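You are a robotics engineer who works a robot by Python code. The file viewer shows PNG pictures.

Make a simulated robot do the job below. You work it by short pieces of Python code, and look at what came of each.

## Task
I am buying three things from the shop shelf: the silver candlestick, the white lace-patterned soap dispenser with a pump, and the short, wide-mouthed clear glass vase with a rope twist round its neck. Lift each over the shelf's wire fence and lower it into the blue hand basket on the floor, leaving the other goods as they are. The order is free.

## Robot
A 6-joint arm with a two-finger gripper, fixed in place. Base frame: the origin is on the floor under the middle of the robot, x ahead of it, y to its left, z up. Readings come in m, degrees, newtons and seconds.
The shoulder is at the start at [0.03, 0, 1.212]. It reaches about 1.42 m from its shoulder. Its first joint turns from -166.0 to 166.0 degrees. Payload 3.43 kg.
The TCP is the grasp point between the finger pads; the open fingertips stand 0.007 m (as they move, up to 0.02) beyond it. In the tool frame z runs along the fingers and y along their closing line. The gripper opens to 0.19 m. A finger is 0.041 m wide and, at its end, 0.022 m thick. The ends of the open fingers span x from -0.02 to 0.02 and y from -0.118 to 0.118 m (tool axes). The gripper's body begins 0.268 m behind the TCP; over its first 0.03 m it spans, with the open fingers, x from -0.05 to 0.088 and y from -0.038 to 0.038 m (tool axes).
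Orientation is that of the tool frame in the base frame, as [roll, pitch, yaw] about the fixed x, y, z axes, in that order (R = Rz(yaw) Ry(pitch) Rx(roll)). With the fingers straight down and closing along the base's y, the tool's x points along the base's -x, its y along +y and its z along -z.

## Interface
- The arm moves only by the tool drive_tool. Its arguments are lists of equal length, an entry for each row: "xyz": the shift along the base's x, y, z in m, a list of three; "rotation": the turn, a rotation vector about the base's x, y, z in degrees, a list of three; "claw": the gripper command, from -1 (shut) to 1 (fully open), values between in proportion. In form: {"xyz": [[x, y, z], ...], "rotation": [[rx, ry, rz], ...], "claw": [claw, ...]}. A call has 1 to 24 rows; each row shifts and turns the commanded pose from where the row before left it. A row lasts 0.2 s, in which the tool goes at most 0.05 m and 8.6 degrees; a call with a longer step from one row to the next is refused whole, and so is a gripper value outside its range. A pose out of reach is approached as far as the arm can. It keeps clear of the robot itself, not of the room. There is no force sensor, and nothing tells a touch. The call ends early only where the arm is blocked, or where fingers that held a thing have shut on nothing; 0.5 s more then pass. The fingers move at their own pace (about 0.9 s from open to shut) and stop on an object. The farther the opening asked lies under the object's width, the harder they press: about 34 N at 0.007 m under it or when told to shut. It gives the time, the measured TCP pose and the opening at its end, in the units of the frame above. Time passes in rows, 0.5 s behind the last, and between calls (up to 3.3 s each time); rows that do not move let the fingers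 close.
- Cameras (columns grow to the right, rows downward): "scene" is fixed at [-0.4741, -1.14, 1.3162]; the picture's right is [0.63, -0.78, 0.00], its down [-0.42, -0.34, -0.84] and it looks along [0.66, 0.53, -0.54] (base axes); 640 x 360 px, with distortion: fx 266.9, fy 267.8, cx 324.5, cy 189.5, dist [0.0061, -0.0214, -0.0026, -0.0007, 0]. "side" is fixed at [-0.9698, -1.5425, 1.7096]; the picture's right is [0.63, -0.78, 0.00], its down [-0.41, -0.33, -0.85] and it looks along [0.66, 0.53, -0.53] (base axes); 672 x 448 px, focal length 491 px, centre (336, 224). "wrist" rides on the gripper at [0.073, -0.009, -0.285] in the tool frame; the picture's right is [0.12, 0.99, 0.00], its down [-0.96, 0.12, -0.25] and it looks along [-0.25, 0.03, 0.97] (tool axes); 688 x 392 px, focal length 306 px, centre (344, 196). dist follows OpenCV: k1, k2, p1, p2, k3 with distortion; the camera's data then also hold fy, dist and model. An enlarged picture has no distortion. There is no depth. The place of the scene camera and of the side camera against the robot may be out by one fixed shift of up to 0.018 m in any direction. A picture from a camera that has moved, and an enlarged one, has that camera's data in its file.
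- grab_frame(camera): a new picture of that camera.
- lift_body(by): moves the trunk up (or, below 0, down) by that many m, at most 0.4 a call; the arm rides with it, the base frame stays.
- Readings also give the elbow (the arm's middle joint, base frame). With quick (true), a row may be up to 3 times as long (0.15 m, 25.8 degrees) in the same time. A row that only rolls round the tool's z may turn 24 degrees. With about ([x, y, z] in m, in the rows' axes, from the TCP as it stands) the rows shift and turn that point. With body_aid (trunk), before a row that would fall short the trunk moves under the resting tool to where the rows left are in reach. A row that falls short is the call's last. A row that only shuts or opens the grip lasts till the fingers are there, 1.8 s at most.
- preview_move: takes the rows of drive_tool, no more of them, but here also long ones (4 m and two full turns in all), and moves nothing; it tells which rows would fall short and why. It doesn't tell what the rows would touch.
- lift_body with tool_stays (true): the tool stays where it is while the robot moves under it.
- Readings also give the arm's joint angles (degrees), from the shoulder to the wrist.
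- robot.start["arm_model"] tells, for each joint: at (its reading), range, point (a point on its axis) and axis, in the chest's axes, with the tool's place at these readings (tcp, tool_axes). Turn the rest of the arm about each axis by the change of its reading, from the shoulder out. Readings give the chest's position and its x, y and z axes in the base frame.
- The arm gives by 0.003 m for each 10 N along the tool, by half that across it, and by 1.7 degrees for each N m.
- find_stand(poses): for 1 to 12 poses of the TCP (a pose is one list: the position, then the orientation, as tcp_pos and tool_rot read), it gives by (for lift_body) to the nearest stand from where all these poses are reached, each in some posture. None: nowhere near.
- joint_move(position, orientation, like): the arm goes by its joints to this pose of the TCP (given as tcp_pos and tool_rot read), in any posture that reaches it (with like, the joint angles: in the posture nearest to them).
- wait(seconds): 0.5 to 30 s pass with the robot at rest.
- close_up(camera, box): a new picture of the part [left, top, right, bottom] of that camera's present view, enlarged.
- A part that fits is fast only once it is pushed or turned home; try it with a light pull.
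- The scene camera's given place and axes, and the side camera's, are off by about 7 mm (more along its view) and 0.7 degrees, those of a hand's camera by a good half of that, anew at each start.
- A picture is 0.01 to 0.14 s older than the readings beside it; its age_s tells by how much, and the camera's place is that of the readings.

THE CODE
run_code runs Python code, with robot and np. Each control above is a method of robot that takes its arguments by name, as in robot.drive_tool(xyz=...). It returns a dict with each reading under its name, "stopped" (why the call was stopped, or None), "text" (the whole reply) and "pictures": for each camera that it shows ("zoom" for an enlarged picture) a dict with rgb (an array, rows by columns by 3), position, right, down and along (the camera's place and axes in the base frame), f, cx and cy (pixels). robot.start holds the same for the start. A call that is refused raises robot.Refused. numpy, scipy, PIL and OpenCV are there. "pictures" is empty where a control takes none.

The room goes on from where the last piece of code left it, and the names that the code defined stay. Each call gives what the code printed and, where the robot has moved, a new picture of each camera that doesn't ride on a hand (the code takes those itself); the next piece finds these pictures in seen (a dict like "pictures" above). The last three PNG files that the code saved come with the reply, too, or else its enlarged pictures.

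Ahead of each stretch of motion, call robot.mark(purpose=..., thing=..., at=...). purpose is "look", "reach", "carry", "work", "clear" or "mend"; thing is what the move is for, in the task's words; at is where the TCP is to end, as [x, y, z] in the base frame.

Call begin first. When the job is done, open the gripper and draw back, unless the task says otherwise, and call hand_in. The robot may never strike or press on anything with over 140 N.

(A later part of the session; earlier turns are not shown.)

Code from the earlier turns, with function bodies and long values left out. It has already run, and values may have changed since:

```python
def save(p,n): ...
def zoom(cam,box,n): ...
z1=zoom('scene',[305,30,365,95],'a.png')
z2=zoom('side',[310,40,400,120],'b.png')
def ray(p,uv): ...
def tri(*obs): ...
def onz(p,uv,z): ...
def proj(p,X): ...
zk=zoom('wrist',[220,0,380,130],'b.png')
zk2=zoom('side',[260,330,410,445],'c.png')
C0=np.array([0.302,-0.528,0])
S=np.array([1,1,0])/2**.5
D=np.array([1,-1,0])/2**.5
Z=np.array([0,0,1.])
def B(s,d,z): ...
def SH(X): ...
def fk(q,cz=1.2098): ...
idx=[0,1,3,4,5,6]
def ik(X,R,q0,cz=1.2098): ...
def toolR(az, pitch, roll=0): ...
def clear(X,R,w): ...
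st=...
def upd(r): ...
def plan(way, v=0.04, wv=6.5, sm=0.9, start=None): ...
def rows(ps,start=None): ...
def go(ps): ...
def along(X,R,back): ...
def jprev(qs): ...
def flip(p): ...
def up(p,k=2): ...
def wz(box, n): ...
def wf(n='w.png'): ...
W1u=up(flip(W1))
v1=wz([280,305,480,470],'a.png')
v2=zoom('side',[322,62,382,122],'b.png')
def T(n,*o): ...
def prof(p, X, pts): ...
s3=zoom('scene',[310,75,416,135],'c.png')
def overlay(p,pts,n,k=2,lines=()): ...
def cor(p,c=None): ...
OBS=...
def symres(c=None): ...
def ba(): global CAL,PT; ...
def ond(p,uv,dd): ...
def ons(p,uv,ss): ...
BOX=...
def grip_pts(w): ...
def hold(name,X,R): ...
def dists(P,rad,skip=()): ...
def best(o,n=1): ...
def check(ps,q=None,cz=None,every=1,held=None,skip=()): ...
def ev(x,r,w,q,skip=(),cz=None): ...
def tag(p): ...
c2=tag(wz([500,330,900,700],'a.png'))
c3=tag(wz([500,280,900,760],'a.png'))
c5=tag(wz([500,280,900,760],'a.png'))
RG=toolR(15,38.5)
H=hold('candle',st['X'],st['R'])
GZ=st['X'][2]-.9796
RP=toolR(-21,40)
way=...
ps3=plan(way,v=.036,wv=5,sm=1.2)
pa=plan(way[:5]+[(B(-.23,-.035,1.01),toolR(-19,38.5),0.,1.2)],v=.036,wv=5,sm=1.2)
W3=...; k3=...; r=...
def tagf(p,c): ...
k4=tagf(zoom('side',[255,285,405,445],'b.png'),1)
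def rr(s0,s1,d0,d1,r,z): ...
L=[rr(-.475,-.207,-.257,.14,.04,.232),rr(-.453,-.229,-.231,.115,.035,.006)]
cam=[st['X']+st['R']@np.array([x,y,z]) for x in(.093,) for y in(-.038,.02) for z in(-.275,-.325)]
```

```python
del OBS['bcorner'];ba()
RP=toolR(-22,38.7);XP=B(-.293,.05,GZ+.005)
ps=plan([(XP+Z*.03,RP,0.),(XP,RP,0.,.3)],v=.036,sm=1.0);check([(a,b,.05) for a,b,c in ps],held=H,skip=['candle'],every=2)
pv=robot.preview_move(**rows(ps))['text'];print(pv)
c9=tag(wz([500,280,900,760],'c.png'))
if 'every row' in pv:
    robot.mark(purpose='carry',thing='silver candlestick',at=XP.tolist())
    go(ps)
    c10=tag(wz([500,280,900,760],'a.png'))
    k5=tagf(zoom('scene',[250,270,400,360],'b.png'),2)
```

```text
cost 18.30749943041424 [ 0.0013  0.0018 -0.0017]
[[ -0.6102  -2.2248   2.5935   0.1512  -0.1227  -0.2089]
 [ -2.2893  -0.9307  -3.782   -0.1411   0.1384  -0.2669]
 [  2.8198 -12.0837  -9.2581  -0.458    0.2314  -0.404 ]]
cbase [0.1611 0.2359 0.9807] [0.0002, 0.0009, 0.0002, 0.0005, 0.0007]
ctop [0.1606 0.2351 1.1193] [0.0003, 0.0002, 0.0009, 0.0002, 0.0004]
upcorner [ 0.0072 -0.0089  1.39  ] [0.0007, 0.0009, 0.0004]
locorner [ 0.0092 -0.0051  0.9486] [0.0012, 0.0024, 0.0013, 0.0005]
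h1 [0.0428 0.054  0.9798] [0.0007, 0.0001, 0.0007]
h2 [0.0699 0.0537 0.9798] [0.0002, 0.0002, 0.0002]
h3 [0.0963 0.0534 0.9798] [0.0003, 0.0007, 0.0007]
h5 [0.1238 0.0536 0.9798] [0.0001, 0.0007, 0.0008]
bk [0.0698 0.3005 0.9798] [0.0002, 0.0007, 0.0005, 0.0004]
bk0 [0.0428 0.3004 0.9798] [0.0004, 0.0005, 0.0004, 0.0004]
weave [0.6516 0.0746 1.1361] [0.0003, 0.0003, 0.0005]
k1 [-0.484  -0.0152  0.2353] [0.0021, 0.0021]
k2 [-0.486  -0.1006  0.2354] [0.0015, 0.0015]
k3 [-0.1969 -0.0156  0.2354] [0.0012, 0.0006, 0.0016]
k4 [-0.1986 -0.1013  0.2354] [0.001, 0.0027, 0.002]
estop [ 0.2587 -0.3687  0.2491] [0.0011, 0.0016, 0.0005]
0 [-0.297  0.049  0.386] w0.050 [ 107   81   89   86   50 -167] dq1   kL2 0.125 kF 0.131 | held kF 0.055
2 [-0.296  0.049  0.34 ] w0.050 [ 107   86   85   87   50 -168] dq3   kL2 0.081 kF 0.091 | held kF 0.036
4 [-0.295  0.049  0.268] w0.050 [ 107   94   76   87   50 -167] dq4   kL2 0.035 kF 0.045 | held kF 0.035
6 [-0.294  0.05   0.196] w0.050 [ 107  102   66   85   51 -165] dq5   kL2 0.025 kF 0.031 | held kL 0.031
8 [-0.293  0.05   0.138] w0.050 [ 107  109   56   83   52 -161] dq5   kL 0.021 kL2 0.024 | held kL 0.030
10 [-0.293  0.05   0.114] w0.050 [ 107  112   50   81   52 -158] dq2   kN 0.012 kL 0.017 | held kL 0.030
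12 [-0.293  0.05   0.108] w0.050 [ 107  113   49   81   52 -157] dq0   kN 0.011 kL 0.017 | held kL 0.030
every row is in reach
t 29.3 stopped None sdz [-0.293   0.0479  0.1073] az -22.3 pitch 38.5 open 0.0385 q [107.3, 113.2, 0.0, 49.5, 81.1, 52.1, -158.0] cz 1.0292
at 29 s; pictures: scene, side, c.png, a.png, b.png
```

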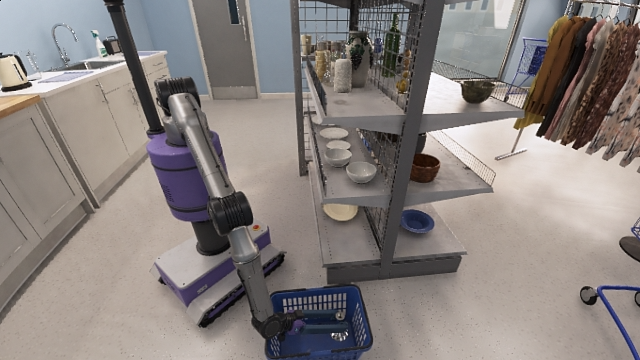

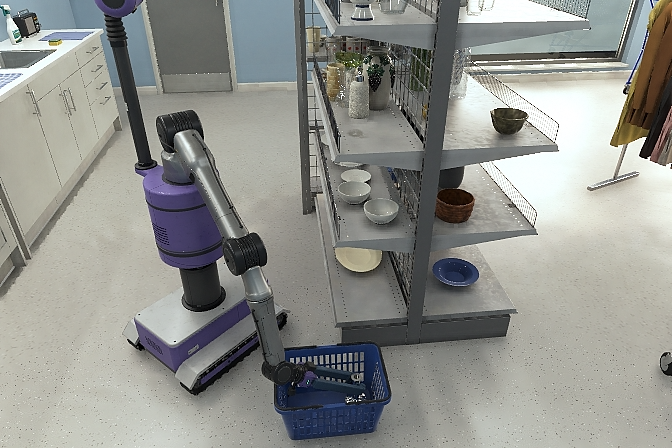

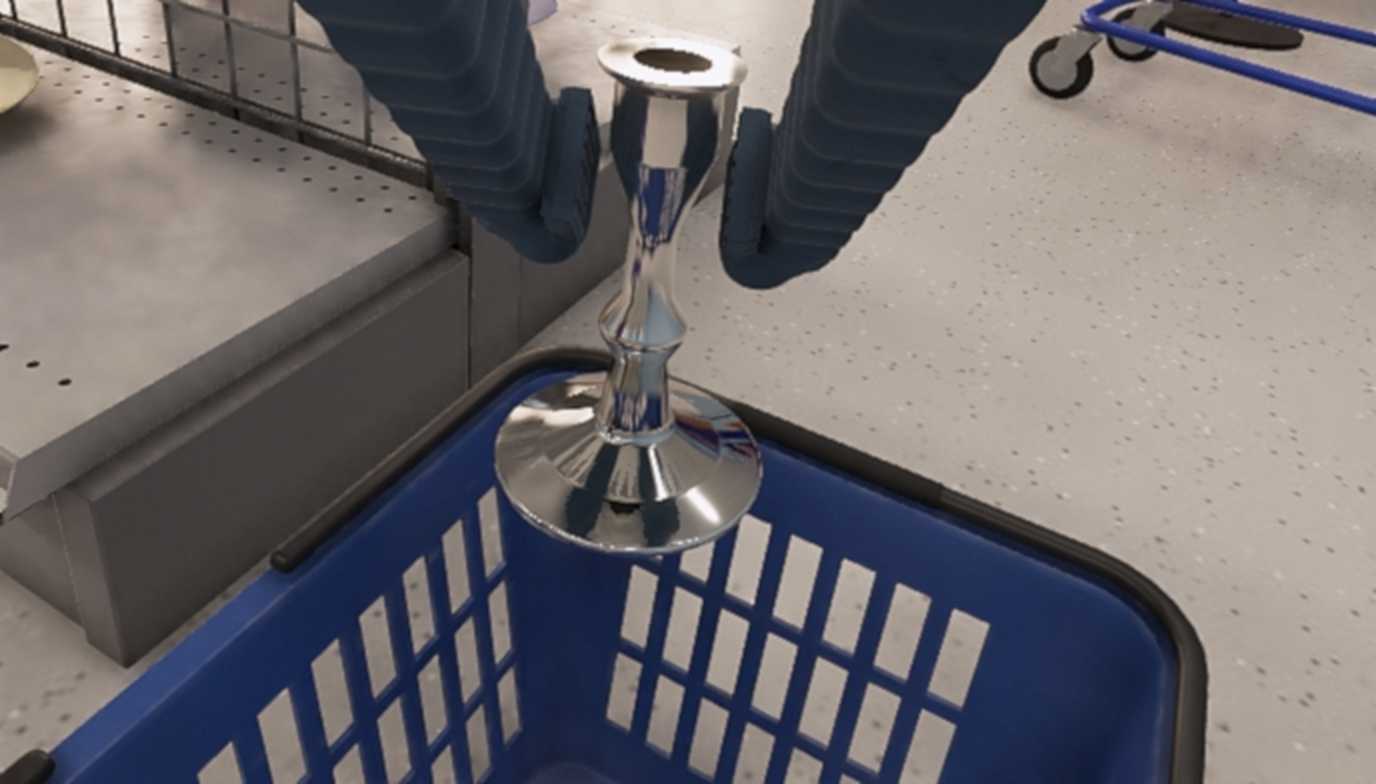

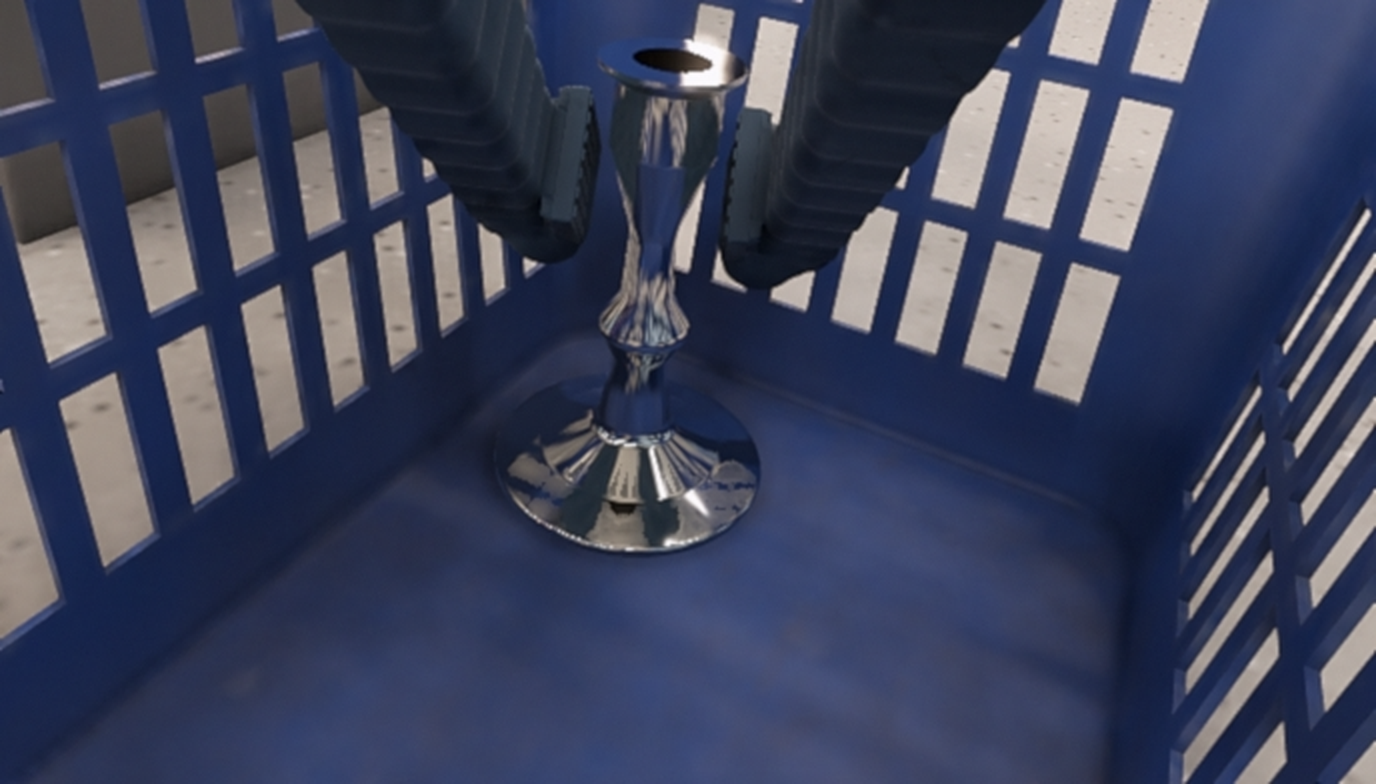

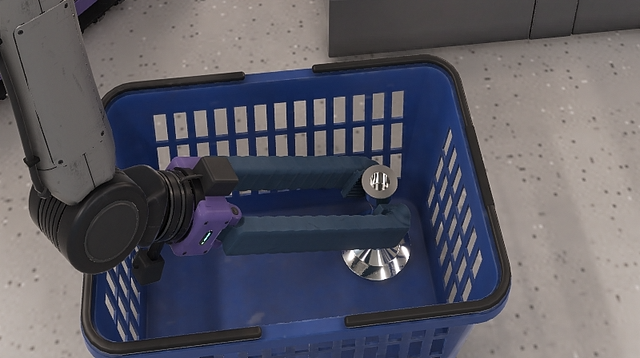

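```python
XU=B(-.29,.02,.62)
robot.mark(purpose='clear',thing='silver candlestick',at=XU.tolist())
p0=(st['X'],st['R'],.06)
go([p0])
c11=tag(wz([500,280,900,760],'a.png'))
print('soap base',[SH(onz(cor(p),uv,.988))[:2] for p,uv in[(c2,(214,197)),(c3,(259,202)),(c5,(281,238)),(s3,(197,89))]])
prof(cor(c3),B(.42,.152,1),[((161,198),(357,206)),((156,60),(351,70))])
prof(cor(c5),B(.535,.107,1),[((93,125),(94,125))])
print('grape',SH(tri((cor(z1),(455,12)),(cor(z2),(464,48)))[0]),SH(onz(cor(v2),(505,338),.985)),SH(onz(cor(z1),(435,305),.985)))
prof(cor(z2),B(.53,.24,1),[((388,370),(522,370)),((385,290),(537,290)),((375,200),(559,200)),((380,130),(549,130)),((399,48),(530,48))])
```

```text
t 29.9 stopped None sdz [-0.2923  0.0486  0.1078] az -21.7 pitch 38.5 open 0.0595 q [107.3, 113.5, 0.0, 48.4, 80.1, 52.4, -157.2] cz 1.0292
soap base [array([0.4035, 0.1459]), array([0.4074, 0.1466]), array([0.4049, 0.1464]), array([0.3928, 0.1464])]
[0.4202 0.1492 0.9821] width 0.0922
[0.4202 0.15   1.0541] width 0.0866
[0.5354 0.0605 1.0094] width 0.0005
grape [0.5252 0.2432 1.2316] [0.4936 0.233  0.985 ] [0.5027 0.2381 0.985 ]
[0.5286 0.247  0.9784] width 0.1088
[0.5283 0.2488 1.0441] width 0.1214
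[0.528  0.2503 1.1157] width 0.1445
[0.5288 0.246  1.1696] width 0.1310
[0.5294 0.2433 1.231 ] width 0.1000
at 30 s; pictures: scene, side, a.png
```

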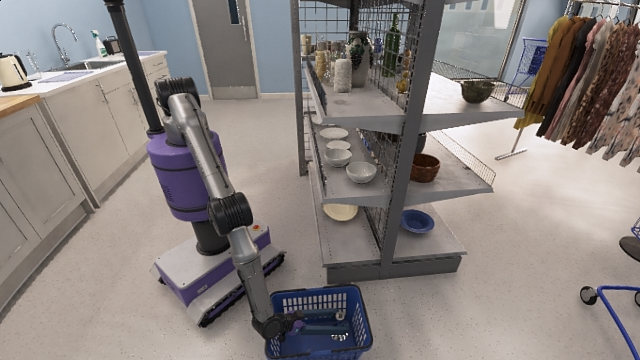

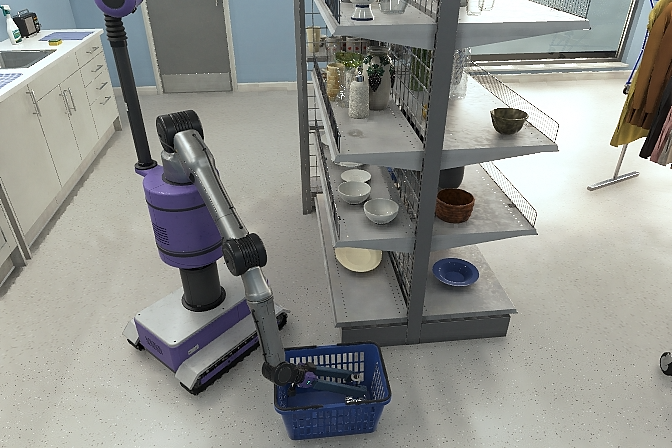

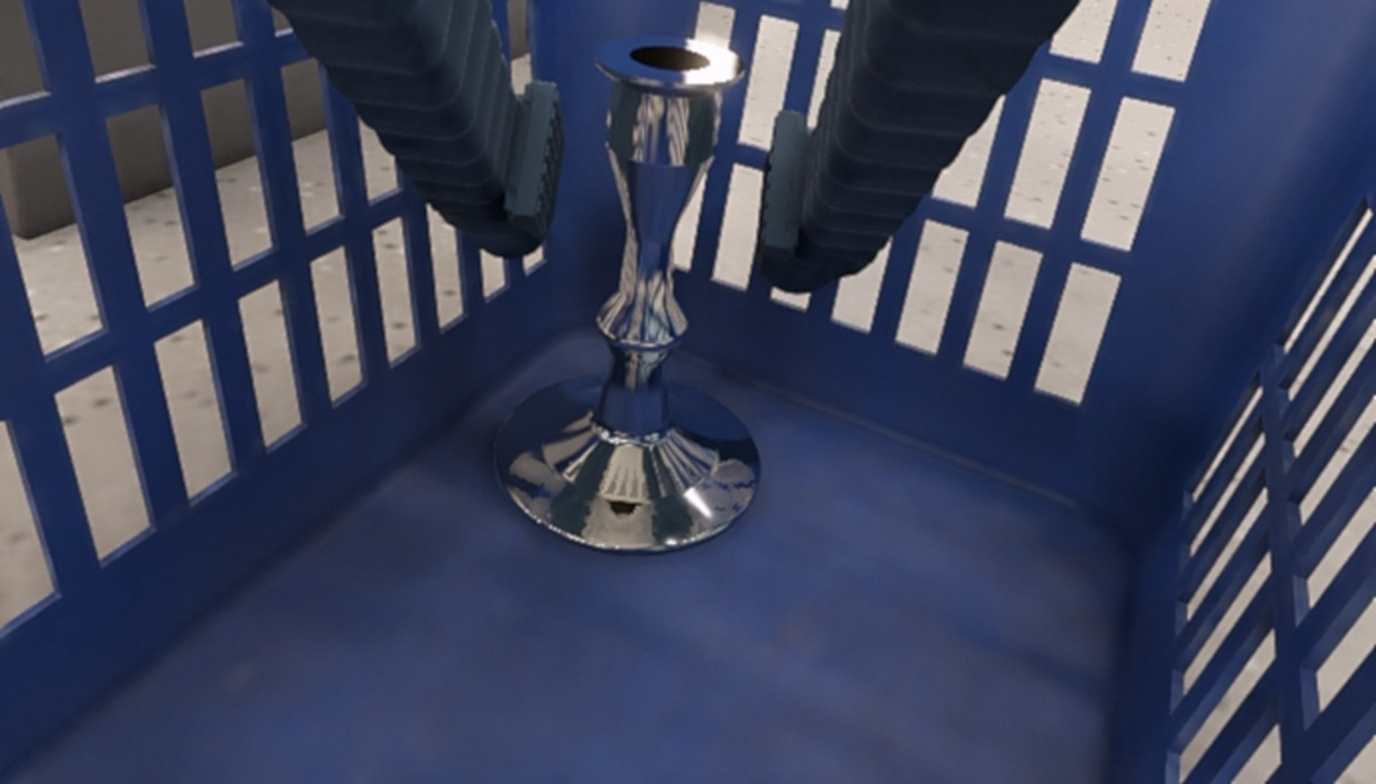

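```python
def axis(*obs):
    A=[];b=[]
    for p,l,r_ in obs:
        o,d1=ray(cor(p),l);_,d2=ray(cor(p),r_);m=d1[:2]/np.linalg.norm(d1[:2])+d2[:2]/np.linalg.norm(d2[:2]);n=np.array([-m[1],m[0]])/np.linalg.norm(m);A.append(n);b.append(n@o[:2])
    A=np.array(A);x=np.linalg.lstsq(A,b,rcond=None)[0];print(SH(np.r_[x,0])[:2],A@x-b);return np.r_[x,1.]
Xs=axis((v1,(920,700),(1298,690)),(c3,(161,198),(357,206)),(c2,(109,185),(320,190)),(v2,(312,395),(465,395)),(W1u,(428,465),(510,468)))
prof(cor(v1),Xs,[((920,700),(1298,690))]);prof(cor(v2),Xs,[((312,395),(465,395)),((316,290),(464,290)),((320,185),(462,185)),((326,162),(456,162)),((363,140),(426,140)),((380,32),(414,32))])
Xv=axis((v1,(458,612),(888,598)),(v2,(222,48),(378,50)))
Xw=axis((v1,(82,66),(464,60)),(v2,(150,28),(281,26)),(z1,(211,117),(294,116)));prof(cor(v1),Xw,[((82,75),(464,68)),((120,400),(492,385))])
CYL={'candle_b':(-.2925,.0485,.004,.018,.046),'candle':(-.2925,.0485,.004,.139,.021),'soap':(*SH(Xs)[:2],.9796,.21,.045),'vase':(.537,.109,1.04,.11,.044),'vase_b':(.537,.109,.9796,.065,.05),'weave':(.652,.074,.9796,.157,.046),'grape':(.527,.245,.9796,.255,.073)}
for k in('kN','kF','kL','kL2','kR','kR2'): BOX.pop(k,None)
def bask(P):
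    z=np.clip(P[:,2],0,.24);t=z/.24
    hs=.115+.024*t;hd=.176+.026*t;r=.04
    a=np.abs(P[:,0]+.3415)-(hs-r);b=np.abs(P[:,1]+.058)-(hd-r)
    sd=np.hypot(np.maximum(a,0),np.maximum(b,0))+np.minimum(np.maximum(a,b),0)-r
    h=np.where(sd<0,-sd,np.maximum(sd-.017,0));return np.hypot(h,np.maximum(P[:,2]-.24,0))
_d0=dists
def dists(P,rad,skip=()):
    o=_d0(P,rad,skip);Q=P-C0;o['basket']=(bask(np.c_[Q@S,Q@D,Q[:,2]])-rad).min();return o
XS=B(*CYL['soap'][:2],.9796+.112)
for az in(-30,-20,-15,-10,0):
    for th in(40,43,46):
        q,e,o=ev(XS,toolR(az,th),.1,[30,10,0,110,50,40,-70],['soap']);print(az,th,q[idx].round(0),best(o,3))
for az in(-30,-20,-10,0,8):
    for th in(40,44,48):
        q,e,o=ev(B(.537,.109,.9796+.11),toolR(az,th),.088,[30,10,0,110,50,40,-70],['soap','vase','vase_b']);print('vase',az,th,q[idx].round(0),best(o,3))
```

```text
[0.4112 0.1488] [-0.0006 -0.0002 -0.0003  0.0006  0.0005]
[0.4115 0.1483 1.0152] width 0.0882
[0.4111 0.1494 0.9817] width 0.0887
[0.4112 0.1487 1.0438] width 0.0845
[0.4114 0.1478 1.104 ] width 0.0799
[0.4114 0.1474 1.117 ] width 0.0729
[0.4111 0.1491 1.1293] width 0.0352
[0.4112 0.1489 1.1886] width 0.0187
[0.5437 0.1133] [0. 0.]
[0.6514 0.0753] [-0.      0.0004 -0.0004]
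[0.6515 0.0751 1.1334] width 0.0832
[0.6512 0.0757 1.0462] width 0.0841
-30 40 [ 25.   3. 127.  98.  -4. -95.] vase 0.013 vase_b 0.022 grape 0.025
-30 43 [ 25.   3. 124. -30.   7.  33.] vase 0.013 vase_b 0.022 grape 0.025
-30 46 [ 25.   4. 121. -16.  12.  19.] vase 0.013 vase_b 0.022 grape 0.025
-20 40 [ 32.   3. 126.  83.   9. -91.] vase 0.012 vase_b 0.023 grape 0.038
-20 43 [ 32.   4. 123.  53.  11. -60.] vase 0.012 vase_b 0.023 grape 0.038
-20 46 [ 32.   4. 120.  34.  15. -41.] vase 0.012 vase_b 0.023 b4 0.028
-15 40 [ 36.   4. 125.  81.  16. -94.] vase 0.010 vase_b 0.024 grape 0.043
-15 43 [ 35.   4. 122.  62.  17. -75.] vase 0.010 vase_b 0.024 b4 0.031
-15 46 [ 35.   5. 119.  46.  19. -58.] vase 0.010 b4 0.017 vase_b 0.025
-10 40 [ 39.   5. 124.  78.  22. -97.] vase 0.009 vase_b 0.026 b4 0.031
-10 43 [ 38.   5. 121.  64.  22. -83.] vase 0.009 b4 0.017 vase_b 0.026
-10 46 [ 37.   6. 118.  52.  24. -70.] b4 0.003 vase 0.009 vase_b 0.027
0 40 [  44.    8.  120.   73.   34. -102.] b4 -0.002 vase 0.011 vase_b 0.032
0 43 [ 43.   8. 118.  64.  34. -92.] b4 -0.017 vase 0.011 f4 0.018
0 46 [ 42.   8. 115.  56.  34. -83.] b4 -0.029 f4 0.001 vase 0.011
vase -30 40 [  8.   5. 124.  99. -17. -85.] weave 0.005 grape 0.030 f3 0.050
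vase -30 44 [   9.    6.  120.  123.  -18. -110.] weave 0.005 grape 0.030 f3 0.052
vase -30 48 [ 10.   7. 116. -38.  22.  52.] weave 0.005 grape 0.029 b4 0.045
vase -20 40 [ 15.   4. 125.  97.  -4. -94.] weave 0.004 grape 0.020 f3 0.044
vase -20 44 [ 15.   5. 121. -23.   9.  26.] weave 0.004 grape 0.020 f3 0.045
vase -20 48 [ 16.   6. 117. -11.  15.  14.] weave 0.004 grape 0.020 b4 0.040
vase -10 40 [ 22.   4. 125.  83.   9. -91.] weave 0.001 grape 0.008 f3 0.039
vase -10 44 [ 22.   5. 121.  45.  12. -52.] weave 0.001 grape 0.008 f3 0.039
vase -10 48 [ 21.   6. 117.  26.  17. -33.] weave 0.001 grape 0.008 b4 0.034
vase 0 40 [ 29.   6. 123.  78.  22. -97.] grape 0.000 weave 0.002 f3 0.033
vase 0 44 [ 28.   7. 119.  60.  23. -78.] grape 0.000 weave 0.002 b4 0.018
vase 0 48 [ 27.   7. 115.  44.  25. -62.] grape 0.000 weave 0.002 b4 0.003
vase 8 40 [  33.    9.  120.   74.   32. -100.] grape 0.000 b4 0.004 weave 0.007
vase 8 44 [ 32.   9. 116.  61.  32. -87.] b4 -0.013 grape 0.000 weave 0.007
vase 8 48 [ 30.   9. 112.  49.  33. -75.] b4 -0.026 grape 0.000 f4 0.001
at 30 s; pictures: none, as the robot has not moved
```

```python
RS=toolR(-15,43)
XU=B(-.25,-.02,.95)
pa=plan([(st['X']+Z*.07,st['R'],.06,.7),(B(-.292,.045,.38),toolR(-20,40),.06),(XU,toolR(-16,43),.08)],v=.047,sm=1.0);print(len(pa))
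q=check(pa,every=2)
XPRE=along(XS,RS,.105)
pb=plan([(B(-.17,-.05,1.11),RS,.09),(B(-.05,-.045,1.17),RS,.1),(B(.1,.025,1.17),RS,.1),(B(.25,.085,1.168),toolR(-13,43),.1),(XPRE,toolR(-10,43),.1)],v=.045,start=pa[-1]);print(len(pb))
q=check(pb,q)
pc=plan([(along(XS,RS,.06),RS,.1),(XS,RS,.1)],v=.025,start=pb[-1]);q=check(pc,q,skip=['soap'])
```

```text
22
0 [-0.292  0.049  0.111] w0.060 [ 107  113   49   80   52 -158] dq1   candle 0.007 basket 0.014 
2 [-0.292  0.049  0.154] w0.060 [ 107  107   59   83   52 -162] dq6   candle 0.010 basket 0.020 
4 [-0.292  0.048  0.236] w0.060 [ 107   97   72   85   51 -167] dq7   basket 0.028 candle 0.067 
6 [-0.292  0.046  0.33 ] w0.060 [ 107   87   83   86   50 -168] dq5   basket 0.073 candle 0.160 
8 [-0.289  0.04   0.423] w0.062 [ 107   78   92   84   50 -167] dq5   basket 0.159 b2 0.235 
10 [-0.282  0.03   0.515] w0.065 [ 108   68  100   82   50 -165] dq5   b2 0.226 basket 0.250 
12 [-0.275  0.019  0.608] w0.068 [ 108   59  105   77   50 -160] dq5   b2 0.217 basket 0.341 
14 [-0.268  0.008  0.7  ] w0.071 [ 108   50  109   72   52 -153] dq5   b2 0.222 b3 0.309 
16 [-0.262 -0.002  0.793] w0.074 [ 109   41  110   66   54 -144] dq4   b3 0.250 b2 0.254 
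18 [-0.255 -0.013  0.885] w0.078 [ 109   33  109   59   59 -135] dq5   b3 0.201 f3 0.220 
20 [-0.25  -0.019  0.945] w0.080 [ 109   29  108   56   62 -129] dq2   b3 0.188 f3 0.199 
21 [-0.25 -0.02  0.95] w0.080 [ 109   28  107   55   62 -128] dq0   b3 0.188 f3 0.198 
20
0 [-0.248 -0.021  0.955] w0.080 [ 109   28  108   55   63 -128] dq0   b3 0.186 f3 0.195 
1 [-0.237 -0.025  0.975] w0.082 [ 109   26  108   55   64 -127] dq2   b3 0.175 f3 0.185 
2 [-0.219 -0.031  1.011] w0.084 [ 109   22  109   53   65 -124] dq4   b3 0.162 f3 0.169 
3 [-0.2   -0.039  1.051] w0.086 [ 109   18  109   52   68 -121] dq4   f3 0.152 b3 0.158 
4 [-0.178 -0.045  1.088] w0.089 [ 108   15  109   51   70 -117] dq4   f3 0.140 b3 0.164 
5 [-0.148 -0.048  1.118] w0.092 [ 107   11  110   51   71 -115] dq4   f3 0.129 b3 0.164 
6 [-0.11  -0.047  1.14 ] w0.095 [ 105    7  112   51   71 -112] dq4   f3 0.122 b3 0.163 
7 [-0.07  -0.044  1.158] w0.098 [ 102    3  114   51   70 -109] dq4   f3 0.118 b3 0.167 
8 [-0.03  -0.034  1.168] w0.100 [  98    0  116   52   68 -106] dq4   f3 0.112 b4 0.165 
9 [ 0.011 -0.017  1.17 ] w0.100 [  93   -2  118   53   64 -103] dq5   f3 0.099 b4 0.136 
10 [0.051 0.002 1.17 ] w0.100 [ 88  -4 120  54  60 -99] dq6   f3 0.087 b4 0.100 
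11 [0.092 0.021 1.17 ] w0.100 [ 82  -5 121  54  56 -96] dq6   b4 0.073 f3 0.089 
12 [0.133 0.038 1.17 ] w0.100 [ 75  -5 122  55  52 -92] dq6   b4 0.055 f3 0.087 
13 [0.175 0.055 1.169] w0.100 [ 69  -5 122  55  47 -88] dq6   b4 0.039 f4 0.077 
14 [0.217 0.071 1.168] w0.100 [ 63  -5 122  54  43 -84] dq6   b4 0.025 f4 0.065 
15 [0.259 0.081 1.167] w0.100 [ 57  -5 122  54  39 -80] dq6   b4 0.017 f4 0.057 
16 [0.303 0.084 1.166] w0.100 [ 51  -5 122  53  36 -76] dq6   b4 0.015 soap 0.043 
17 [0.344 0.083 1.164] w0.100 [ 46  -5 122  51  33 -72] dq5   b4 0.015 soap 0.029 
18 [0.367 0.082 1.163] w0.100 [ 43  -5 122  51  31 -70] dq3   b4 0.016 soap 0.028 
19 [0.373 0.082 1.163] w0.100 [ 42  -5 122  50  31 -69] dq1   b4 0.016 soap 0.022 
0 [0.374 0.084 1.162] w0.100 [ 42  -5 122  50  30 -69] dq0   b4 0.016 f4 0.056 
1 [0.377 0.09  1.155] w0.100 [ 41  -4 122  50  28 -68] dq2   b4 0.017 vase 0.049 
2 [0.384 0.102 1.142] w0.100 [ 39  -3 123  51  24 -66] dq4   b4 0.019 vase 0.036 
3 [0.392 0.116 1.127] w0.100 [ 37  -1 123  52  21 -66] dq3   b4 0.021 vase 0.024 
4 [0.4   0.129 1.112] w0.100 [ 36   1 123  55  19 -69] dq3   vase 0.015 b4 0.031 
5 [0.407 0.141 1.1  ] w0.100 [ 36   3 123  59  17 -72] dq4   vase 0.011 vase_b 0.034 
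6 [0.41  0.147 1.093] w0.100 [ 35   4 123  61  17 -74] dq2   vase 0.010 vase_b 0.026 
7 [0.411 0.149 1.092] w0.100 [ 35   4 122  62  17 -75] dq0   vase 0.010 vase_b 0.024
at 30 s; pictures: none, as the robot has not moved
```

```python
def hback(X,R,b,up=0):
    h=R[:,2]*[1,1,0];return X-h/np.linalg.norm(h)*b+Z*up
XPRE=hback(XS,RS,.078,.016)
pb=plan([(B(-.17,-.045,1.09),RS,.09),(B(-.05,-.035,1.14),RS,.1),(B(.1,.035,1.13),RS,.1),(B(.25,.075,1.115),RS,.1),(XPRE,RS,.1)],v=.045,start=pa[-1]);print(len(pb))
q=check(pa,every=30);q=check(pb,q)
pc=plan([(XS,RS,.1)],v=.025,start=pb[-1]);q=check(pc,q,skip=['soap'])
H=hold('soap',XS,RS)
way=[(B(.40,.14,1.112),RS,.08),(B(.27,.115,1.122),toolR(-13,43),.08),(B(.18,.09,1.165),toolR(-4,42),.08),(B(.15,.05,1.2),toolR(4,42),.08),(B(.11,-.04,1.21),toolR(6,43),.08),(B(0,-.085,1.2),toolR(-2,43),.08),(B(-.15,-.08,1.15),toolR(-15,43),.08),(B(-.23,-.05,1.01),toolR(-19,43),.08)]
pd=plan(way,v=.036,wv=5,sm=1.0,start=pc[-1]);q=check(pd,q,held=H,skip=['soap'])
```

```text
20
0 [-0.292  0.049  0.111] w0.060 [ 107  113   49   80   52 -158] dq1   candle 0.007 basket 0.014 
21 [-0.25 -0.02  0.95] w0.080 [ 109   28  107   55   62 -128] dq0   b3 0.188 f3 0.198 
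0 [-0.248 -0.021  0.954] w0.080 [ 109   28  108   55   63 -128] dq0   b3 0.186 f3 0.195 
1 [-0.237 -0.024  0.973] w0.082 [ 109   26  108   55   63 -127] dq2   b3 0.175 f3 0.184 
2 [-0.218 -0.03   1.006] w0.084 [ 109   22  109   54   65 -124] dq3   b3 0.159 f3 0.167 
3 [-0.197 -0.037  1.043] w0.087 [ 108   19  110   53   67 -121] dq4   f3 0.149 b3 0.152 
4 [-0.172 -0.041  1.077] w0.089 [ 108   15  110   52   68 -119] dq4   f3 0.130 b3 0.151 
5 [-0.139 -0.042  1.101] w0.093 [ 106   11  112   52   69 -116] dq4   f3 0.112 b3 0.145 
6 [-0.1   -0.039  1.119] w0.096 [ 104    7  114   52   68 -114] dq4   f3 0.099 b3 0.139 
7 [-0.061 -0.033  1.132] w0.099 [ 101    4  117   53   67 -111] dq3   f3 0.090 b3 0.138 
8 [-0.021 -0.021  1.137] w0.100 [  96    1  119   54   64 -108] dq4   f3 0.080 b3 0.137 
9 [ 0.018 -0.003  1.135] w0.100 [  91    0  121   55   60 -106] dq5   f3 0.065 b4 0.129 
10 [0.057 0.015 1.133] w0.100 [  86   -1  123   57   56 -103] dq5   f3 0.052 b4 0.099 
11 [0.097 0.032 1.13 ] w0.100 [  80   -2  124   58   52 -101] dq6   f3 0.048 b4 0.081 
12 [0.138 0.045 1.126] w0.100 [ 74  -3 126  59  47 -98] dq6   f3 0.043 b4 0.074 
13 [0.18  0.056 1.122] w0.100 [ 68  -4 127  60  42 -95] dq6   f3 0.039 b4 0.069 
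14 [0.222 0.067 1.118] w0.100 [ 62  -4 128  62  37 -92] dq6   f3 0.035 b4 0.064 
15 [0.264 0.074 1.114] w0.100 [ 55  -4 128  62  32 -88] dq6   f3 0.034 b4 0.061 
16 [0.307 0.078 1.112] w0.100 [ 49  -4 129  62  27 -84] dq6   f3 0.032 soap 0.043 
17 [0.346 0.08  1.109] w0.100 [ 43  -4 129  61  23 -79] dq6   soap 0.028 f3 0.031 
18 [0.367 0.081 1.108] w0.100 [ 40  -4 129  60  21 -76] dq3   soap 0.027 f3 0.031 
19 [0.372 0.081 1.108] w0.100 [ 39  -4 129  60  20 -76] dq1   soap 0.028 f3 0.031 
0 [0.373 0.083 1.107] w0.100 [ 39  -3 129  60  20 -76] dq0   f3 0.032 vase 0.051 
1 [0.378 0.091 1.105] w0.100 [ 38  -2 128  61  20 -76] dq1   f3 0.036 vase 0.044 
2 [0.386 0.106 1.102] w0.100 [ 38  -1 127  61  19 -76] dq2   vase 0.031 f3 0.045 
3 [0.397 0.124 1.097] w0.100 [ 36   1 125  61  18 -75] dq2   vase 0.018 vase_b 0.040 
4 [0.406 0.139 1.094] w0.100 [ 36   3 123  62  17 -75] dq2   vase 0.012 vase_b 0.030 
5 [0.41  0.147 1.092] w0.100 [ 35   4 123  62  17 -75] dq1   vase 0.010 vase_b 0.025 
6 [0.411 0.149 1.092] w0.100 [ 35   4 122  62  17 -75] dq0   vase 0.010 vase_b 0.024 
0 [0.41  0.148 1.094] w0.097 [ 35   4 122  61  17 -74] dq1   vase 0.012 vase_b 0.028 | held grape 0.035
1 [0.399 0.143 1.102] w0.090 [ 37   3 122  59  18 -73] dq2   vase 0.023 b4 0.035 | held grape 0.046
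2 [0.376 0.136 1.111] w0.083 [ 40   2 123  58  21 -74] dq3   b4 0.032 vase 0.048 | held f3 0.067
3 [0.344 0.129 1.116] w0.080 [ 44   1 123  59  25 -78] dq4   b4 0.027 f4 0.065 | held f3 0.060
4 [0.31  0.123 1.119] w0.080 [ 49   0 123  60  29 -82] dq5   b4 0.024 f4 0.065 | held f3 0.054
5 [0.277 0.116 1.125] w0.080 [ 54   0 123  60  34 -86] dq5   b4 0.021 f4 0.063 | held f3 0.047
6 [0.245 0.108 1.135] w0.080 [ 60   0 121  59  40 -90] dq6   b4 0.017 f4 0.058 | held f3 0.040
7 [0.214 0.099 1.149] w0.080 [ 65   1 119  58  48 -94] dq7   b4 0.011 f4 0.051 | held f3 0.031
8 [0.187 0.087 1.165] w0.080 [ 70   2 115  56  55 -97] dq7   b4 0.006 f4 0.045 | held f3 0.019
9 [0.166 0.068 1.182] w0.080 [ 74   2 112  54  62 -99] dq7   b4 0.004 f4 0.043 | held f3 0.013
10 [0.149 0.043 1.196] w0.080 [  78    2  111   52   68 -102] dq6   b4 0.019 f4 0.050 | held f3 0.026
11 [0.134 0.014 1.204] w0.080 [  81    1  110   50   73 -104] dq4   b4 0.044 f4 0.071 | held f3 0.034
12 [ 0.118 -0.016  1.207] w0.080 [  85    0  111   49   76 -106] dq4   b4 0.063 br1 0.096 | held f3 0.038
13 [ 0.097 -0.04   1.208] w0.080 [  89   -1  111   48   78 -108] dq4   b4 0.083 br1 0.114 | held f3 0.039
14 [ 0.068 -0.057  1.206] w0.080 [  93   -1  112   48   80 -109] dq4   b4 0.104 f3 0.124 | held f3 0.044
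15 [ 0.036 -0.07   1.203] w0.080 [  97    0  112   47   81 -111] dq4   f3 0.127 b4 0.128 | held f3 0.050
16 [ 0.004 -0.079  1.198] w0.080 [ 100    1  111   47   81 -112] dq4   f3 0.136 b4 0.153 | held f3 0.055
17 [-0.029 -0.083  1.19 ] w0.080 [ 103    2  111   47   81 -113] dq3   f3 0.146 b4 0.177 | held f3 0.062
18 [-0.062 -0.083  1.179] w0.080 [ 105    4  110   47   79 -113] dq2   f3 0.159 b4 0.199 | held f3 0.076
19 [-0.095 -0.082  1.168] w0.080 [ 107    5  110   48   78 -113] dq2   f3 0.160 b3 0.200 | held f3 0.098
20 [-0.127 -0.08   1.155] w0.080 [ 109    7  109   48   76 -114] dq2   f3 0.161 b3 0.198 | held f3 0.122
21 [-0.153 -0.077  1.136] w0.080 [ 110    9  109   49   74 -115] dq2   f3 0.159 b3 0.193 | held f3 0.142
22 [-0.173 -0.071  1.11 ] w0.080 [ 110   12  110   50   72 -117] dq2   f3 0.157 b3 0.184 | held f3 0.158
23 [-0.19  -0.065  1.08 ] w0.080 [ 111   14  110   51   69 -119] dq3   f3 0.159 b3 0.175 | held f3 0.172
24 [-0.207 -0.059  1.05 ] w0.080 [ 111   17  111   52   67 -121] dq3   f3 0.168 b3 0.170 | held f3 0.187
25 [-0.221 -0.053  1.026] w0.080 [ 111   19  111   54   65 -123] dq2   b3 0.172 f3 0.177 | held f3 0.199
26 [-0.228 -0.051  1.013] w0.080 [ 111   21  111   54   64 -124] dq1   b3 0.175 f3 0.183 | held f3 0.206
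27 [-0.23 -0.05  1.01] w0.080 [ 111   21  111   54   64 -124] dq0   b3 0.176 f3 0.184 | held f3 0.208
at 30 s; pictures: none, as the robot has not moved
```

```python
pv=robot.preview_move(**rows((pa+pb)[1::2]))['text'];print(pv)
if 'every row' in pv:
    robot.mark(purpose='clear',thing='silver candlestick',at=XU.tolist())
    r=go(pa)
    if not r['stopped']:
        robot.mark(purpose='reach',thing='white lace-patterned soap dispenser',at=XS.tolist())
        pb=plan([(B(-.17,-.045,1.09),RS,.09),(B(-.05,-.035,1.14),RS,.1),(B(.1,.035,1.13),RS,.1),(B(.25,.076,1.115),RS,.1),(XPRE,RS,.1)],v=.045)
        go(pb)
        W4=tag(wf('w.png'))
        d1=tag(wz([330,130,900,650],'a.png'))
        s10=tagf(zoom('side',[290,20,425,140],'b.png'),1)
```

```text
every row is in reach
t 34.8 stopped None sdz [-0.2531 -0.0182  0.9507] az -16.4 pitch 43.2 open 0.0796 q [109.0, 28.4, 0.0, 107.0, 55.2, 62.4, -127.1] cz 1.0292
t 39.4 stopped None sdz [0.3741 0.0798 1.1073] az -14.9 pitch 43.1 open 0.0985 q [38.9, -3.7, 0.0, 128.6, 59.0, 20.2, -74.6] cz 1.0292
at 39 s; pictures: scene, side, w.png, a.png, b.png
```

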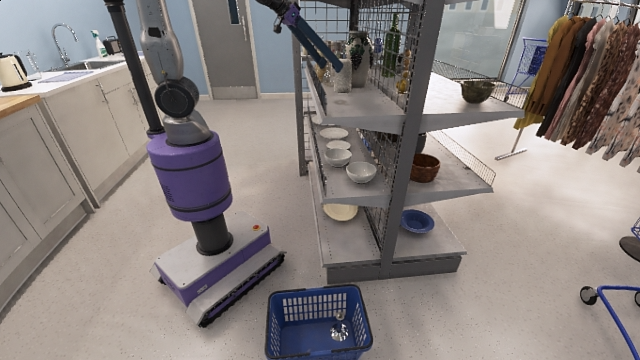

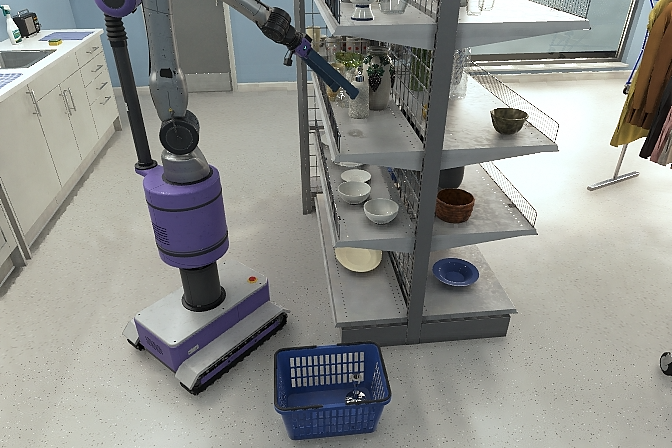

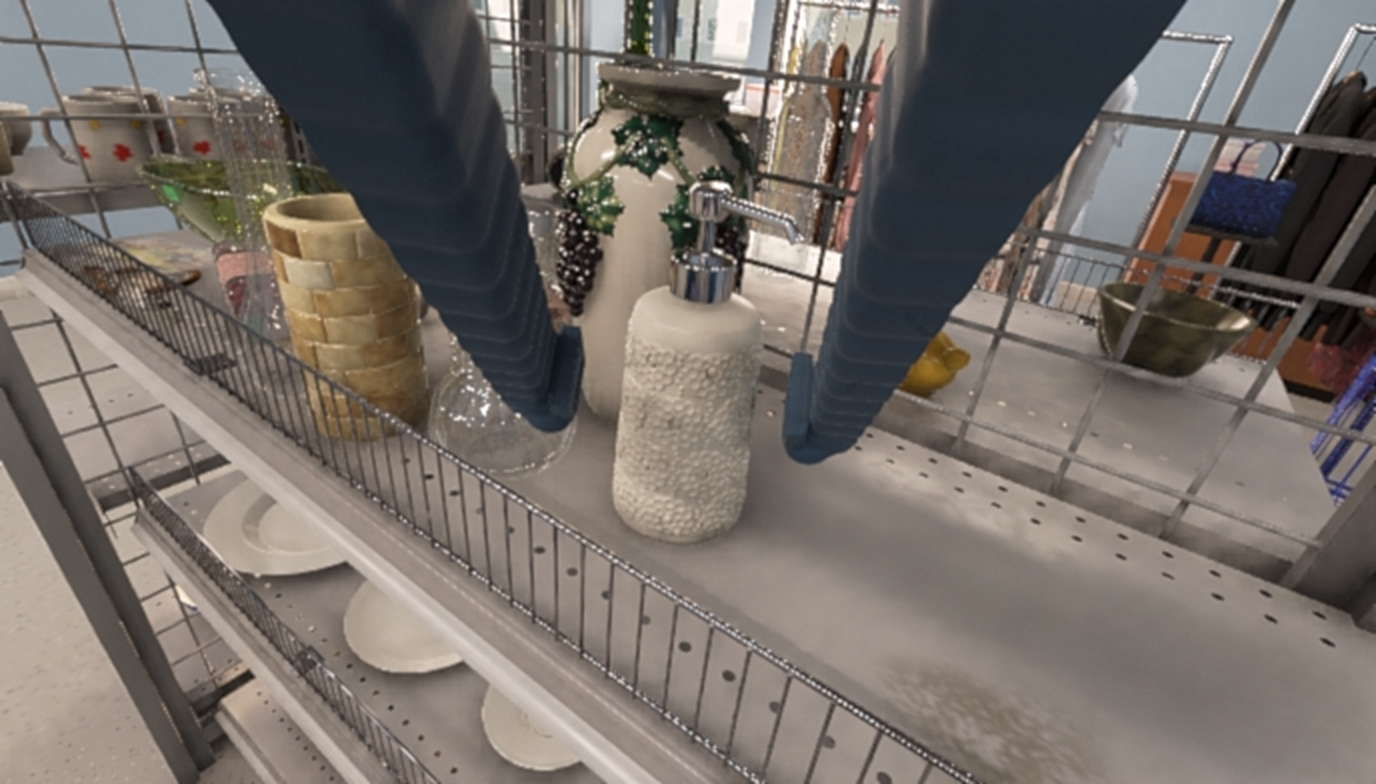

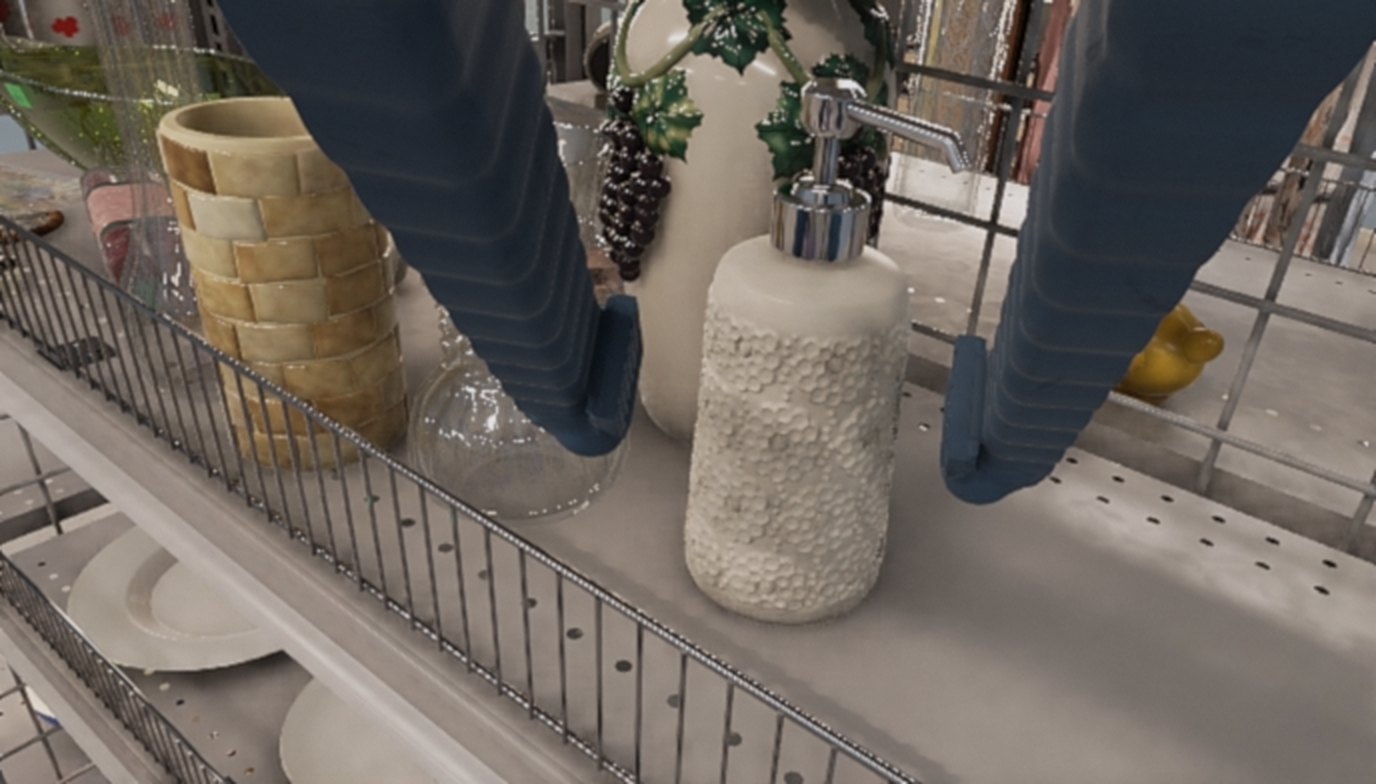

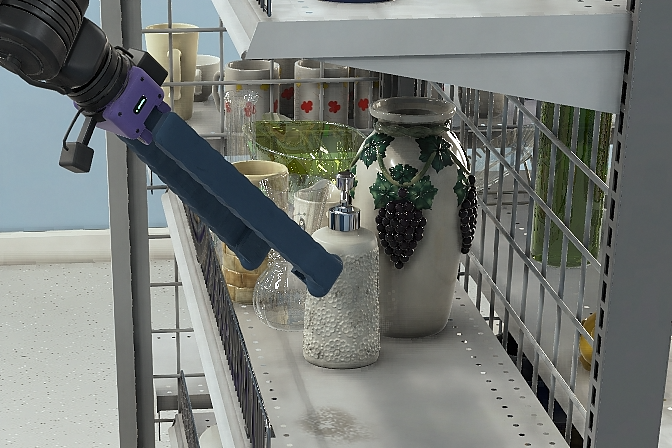

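```python
Xs=axis((d1,(685,525),(886,545)),(d1,(706,320),(908,335)),(d1,(772,205),(872,212)),(v1,(920,700),(1298,690)),(c3,(161,198),(357,206)),(c2,(109,185),(320,190)),(v2,(312,395),(465,395)))
Xv=axis((v1,(458,612),(888,598)),(d1,(410,445),(630,425)),(v2,(222,48),(378,50)))
print('spout',ond(d1,(960,170),.149))
CYL['soap']=(*SH(Xs)[:2],.9796,.21,.045)
XS=B(*CYL['soap'][:2],.9796+.110)
pc=plan([(XS,RS,.0985)],v=.025,start=(st['X'],st['R'],.0985));pc=[(a,b,.1) for a,b,c in pc]+[(XS,RS,.1),(XS,RS,0.),(XS,RS,0.)]
robot.mark(purpose='reach',thing='white lace-patterned soap dispenser',at=XS.tolist())
go(pc)
d2=tag(wz([330,60,900,650],'a.png'))
s10=tagf(zoom('side',[290,20,425,140],'b.png'),1)
```

```text
[0.4116 0.1488] [ 0.0005 -0.0005  0.0002 -0.0003 -0.0002 -0.0003  0.0007]
[0.5426 0.113 ] [-0.0003  0.0002  0.0001]
spout [0.3599 0.149  1.1703]
t 43.2 stopped None sdz [0.4115 0.1497 1.0872] az -15.0 pitch 43.1 open 0.079 q [35.1, 4.4, 0.0, 122.5, 61.8, 16.5, -74.8] cz 1.0291
at 43 s; pictures: scene, side, a.png, b.png
```

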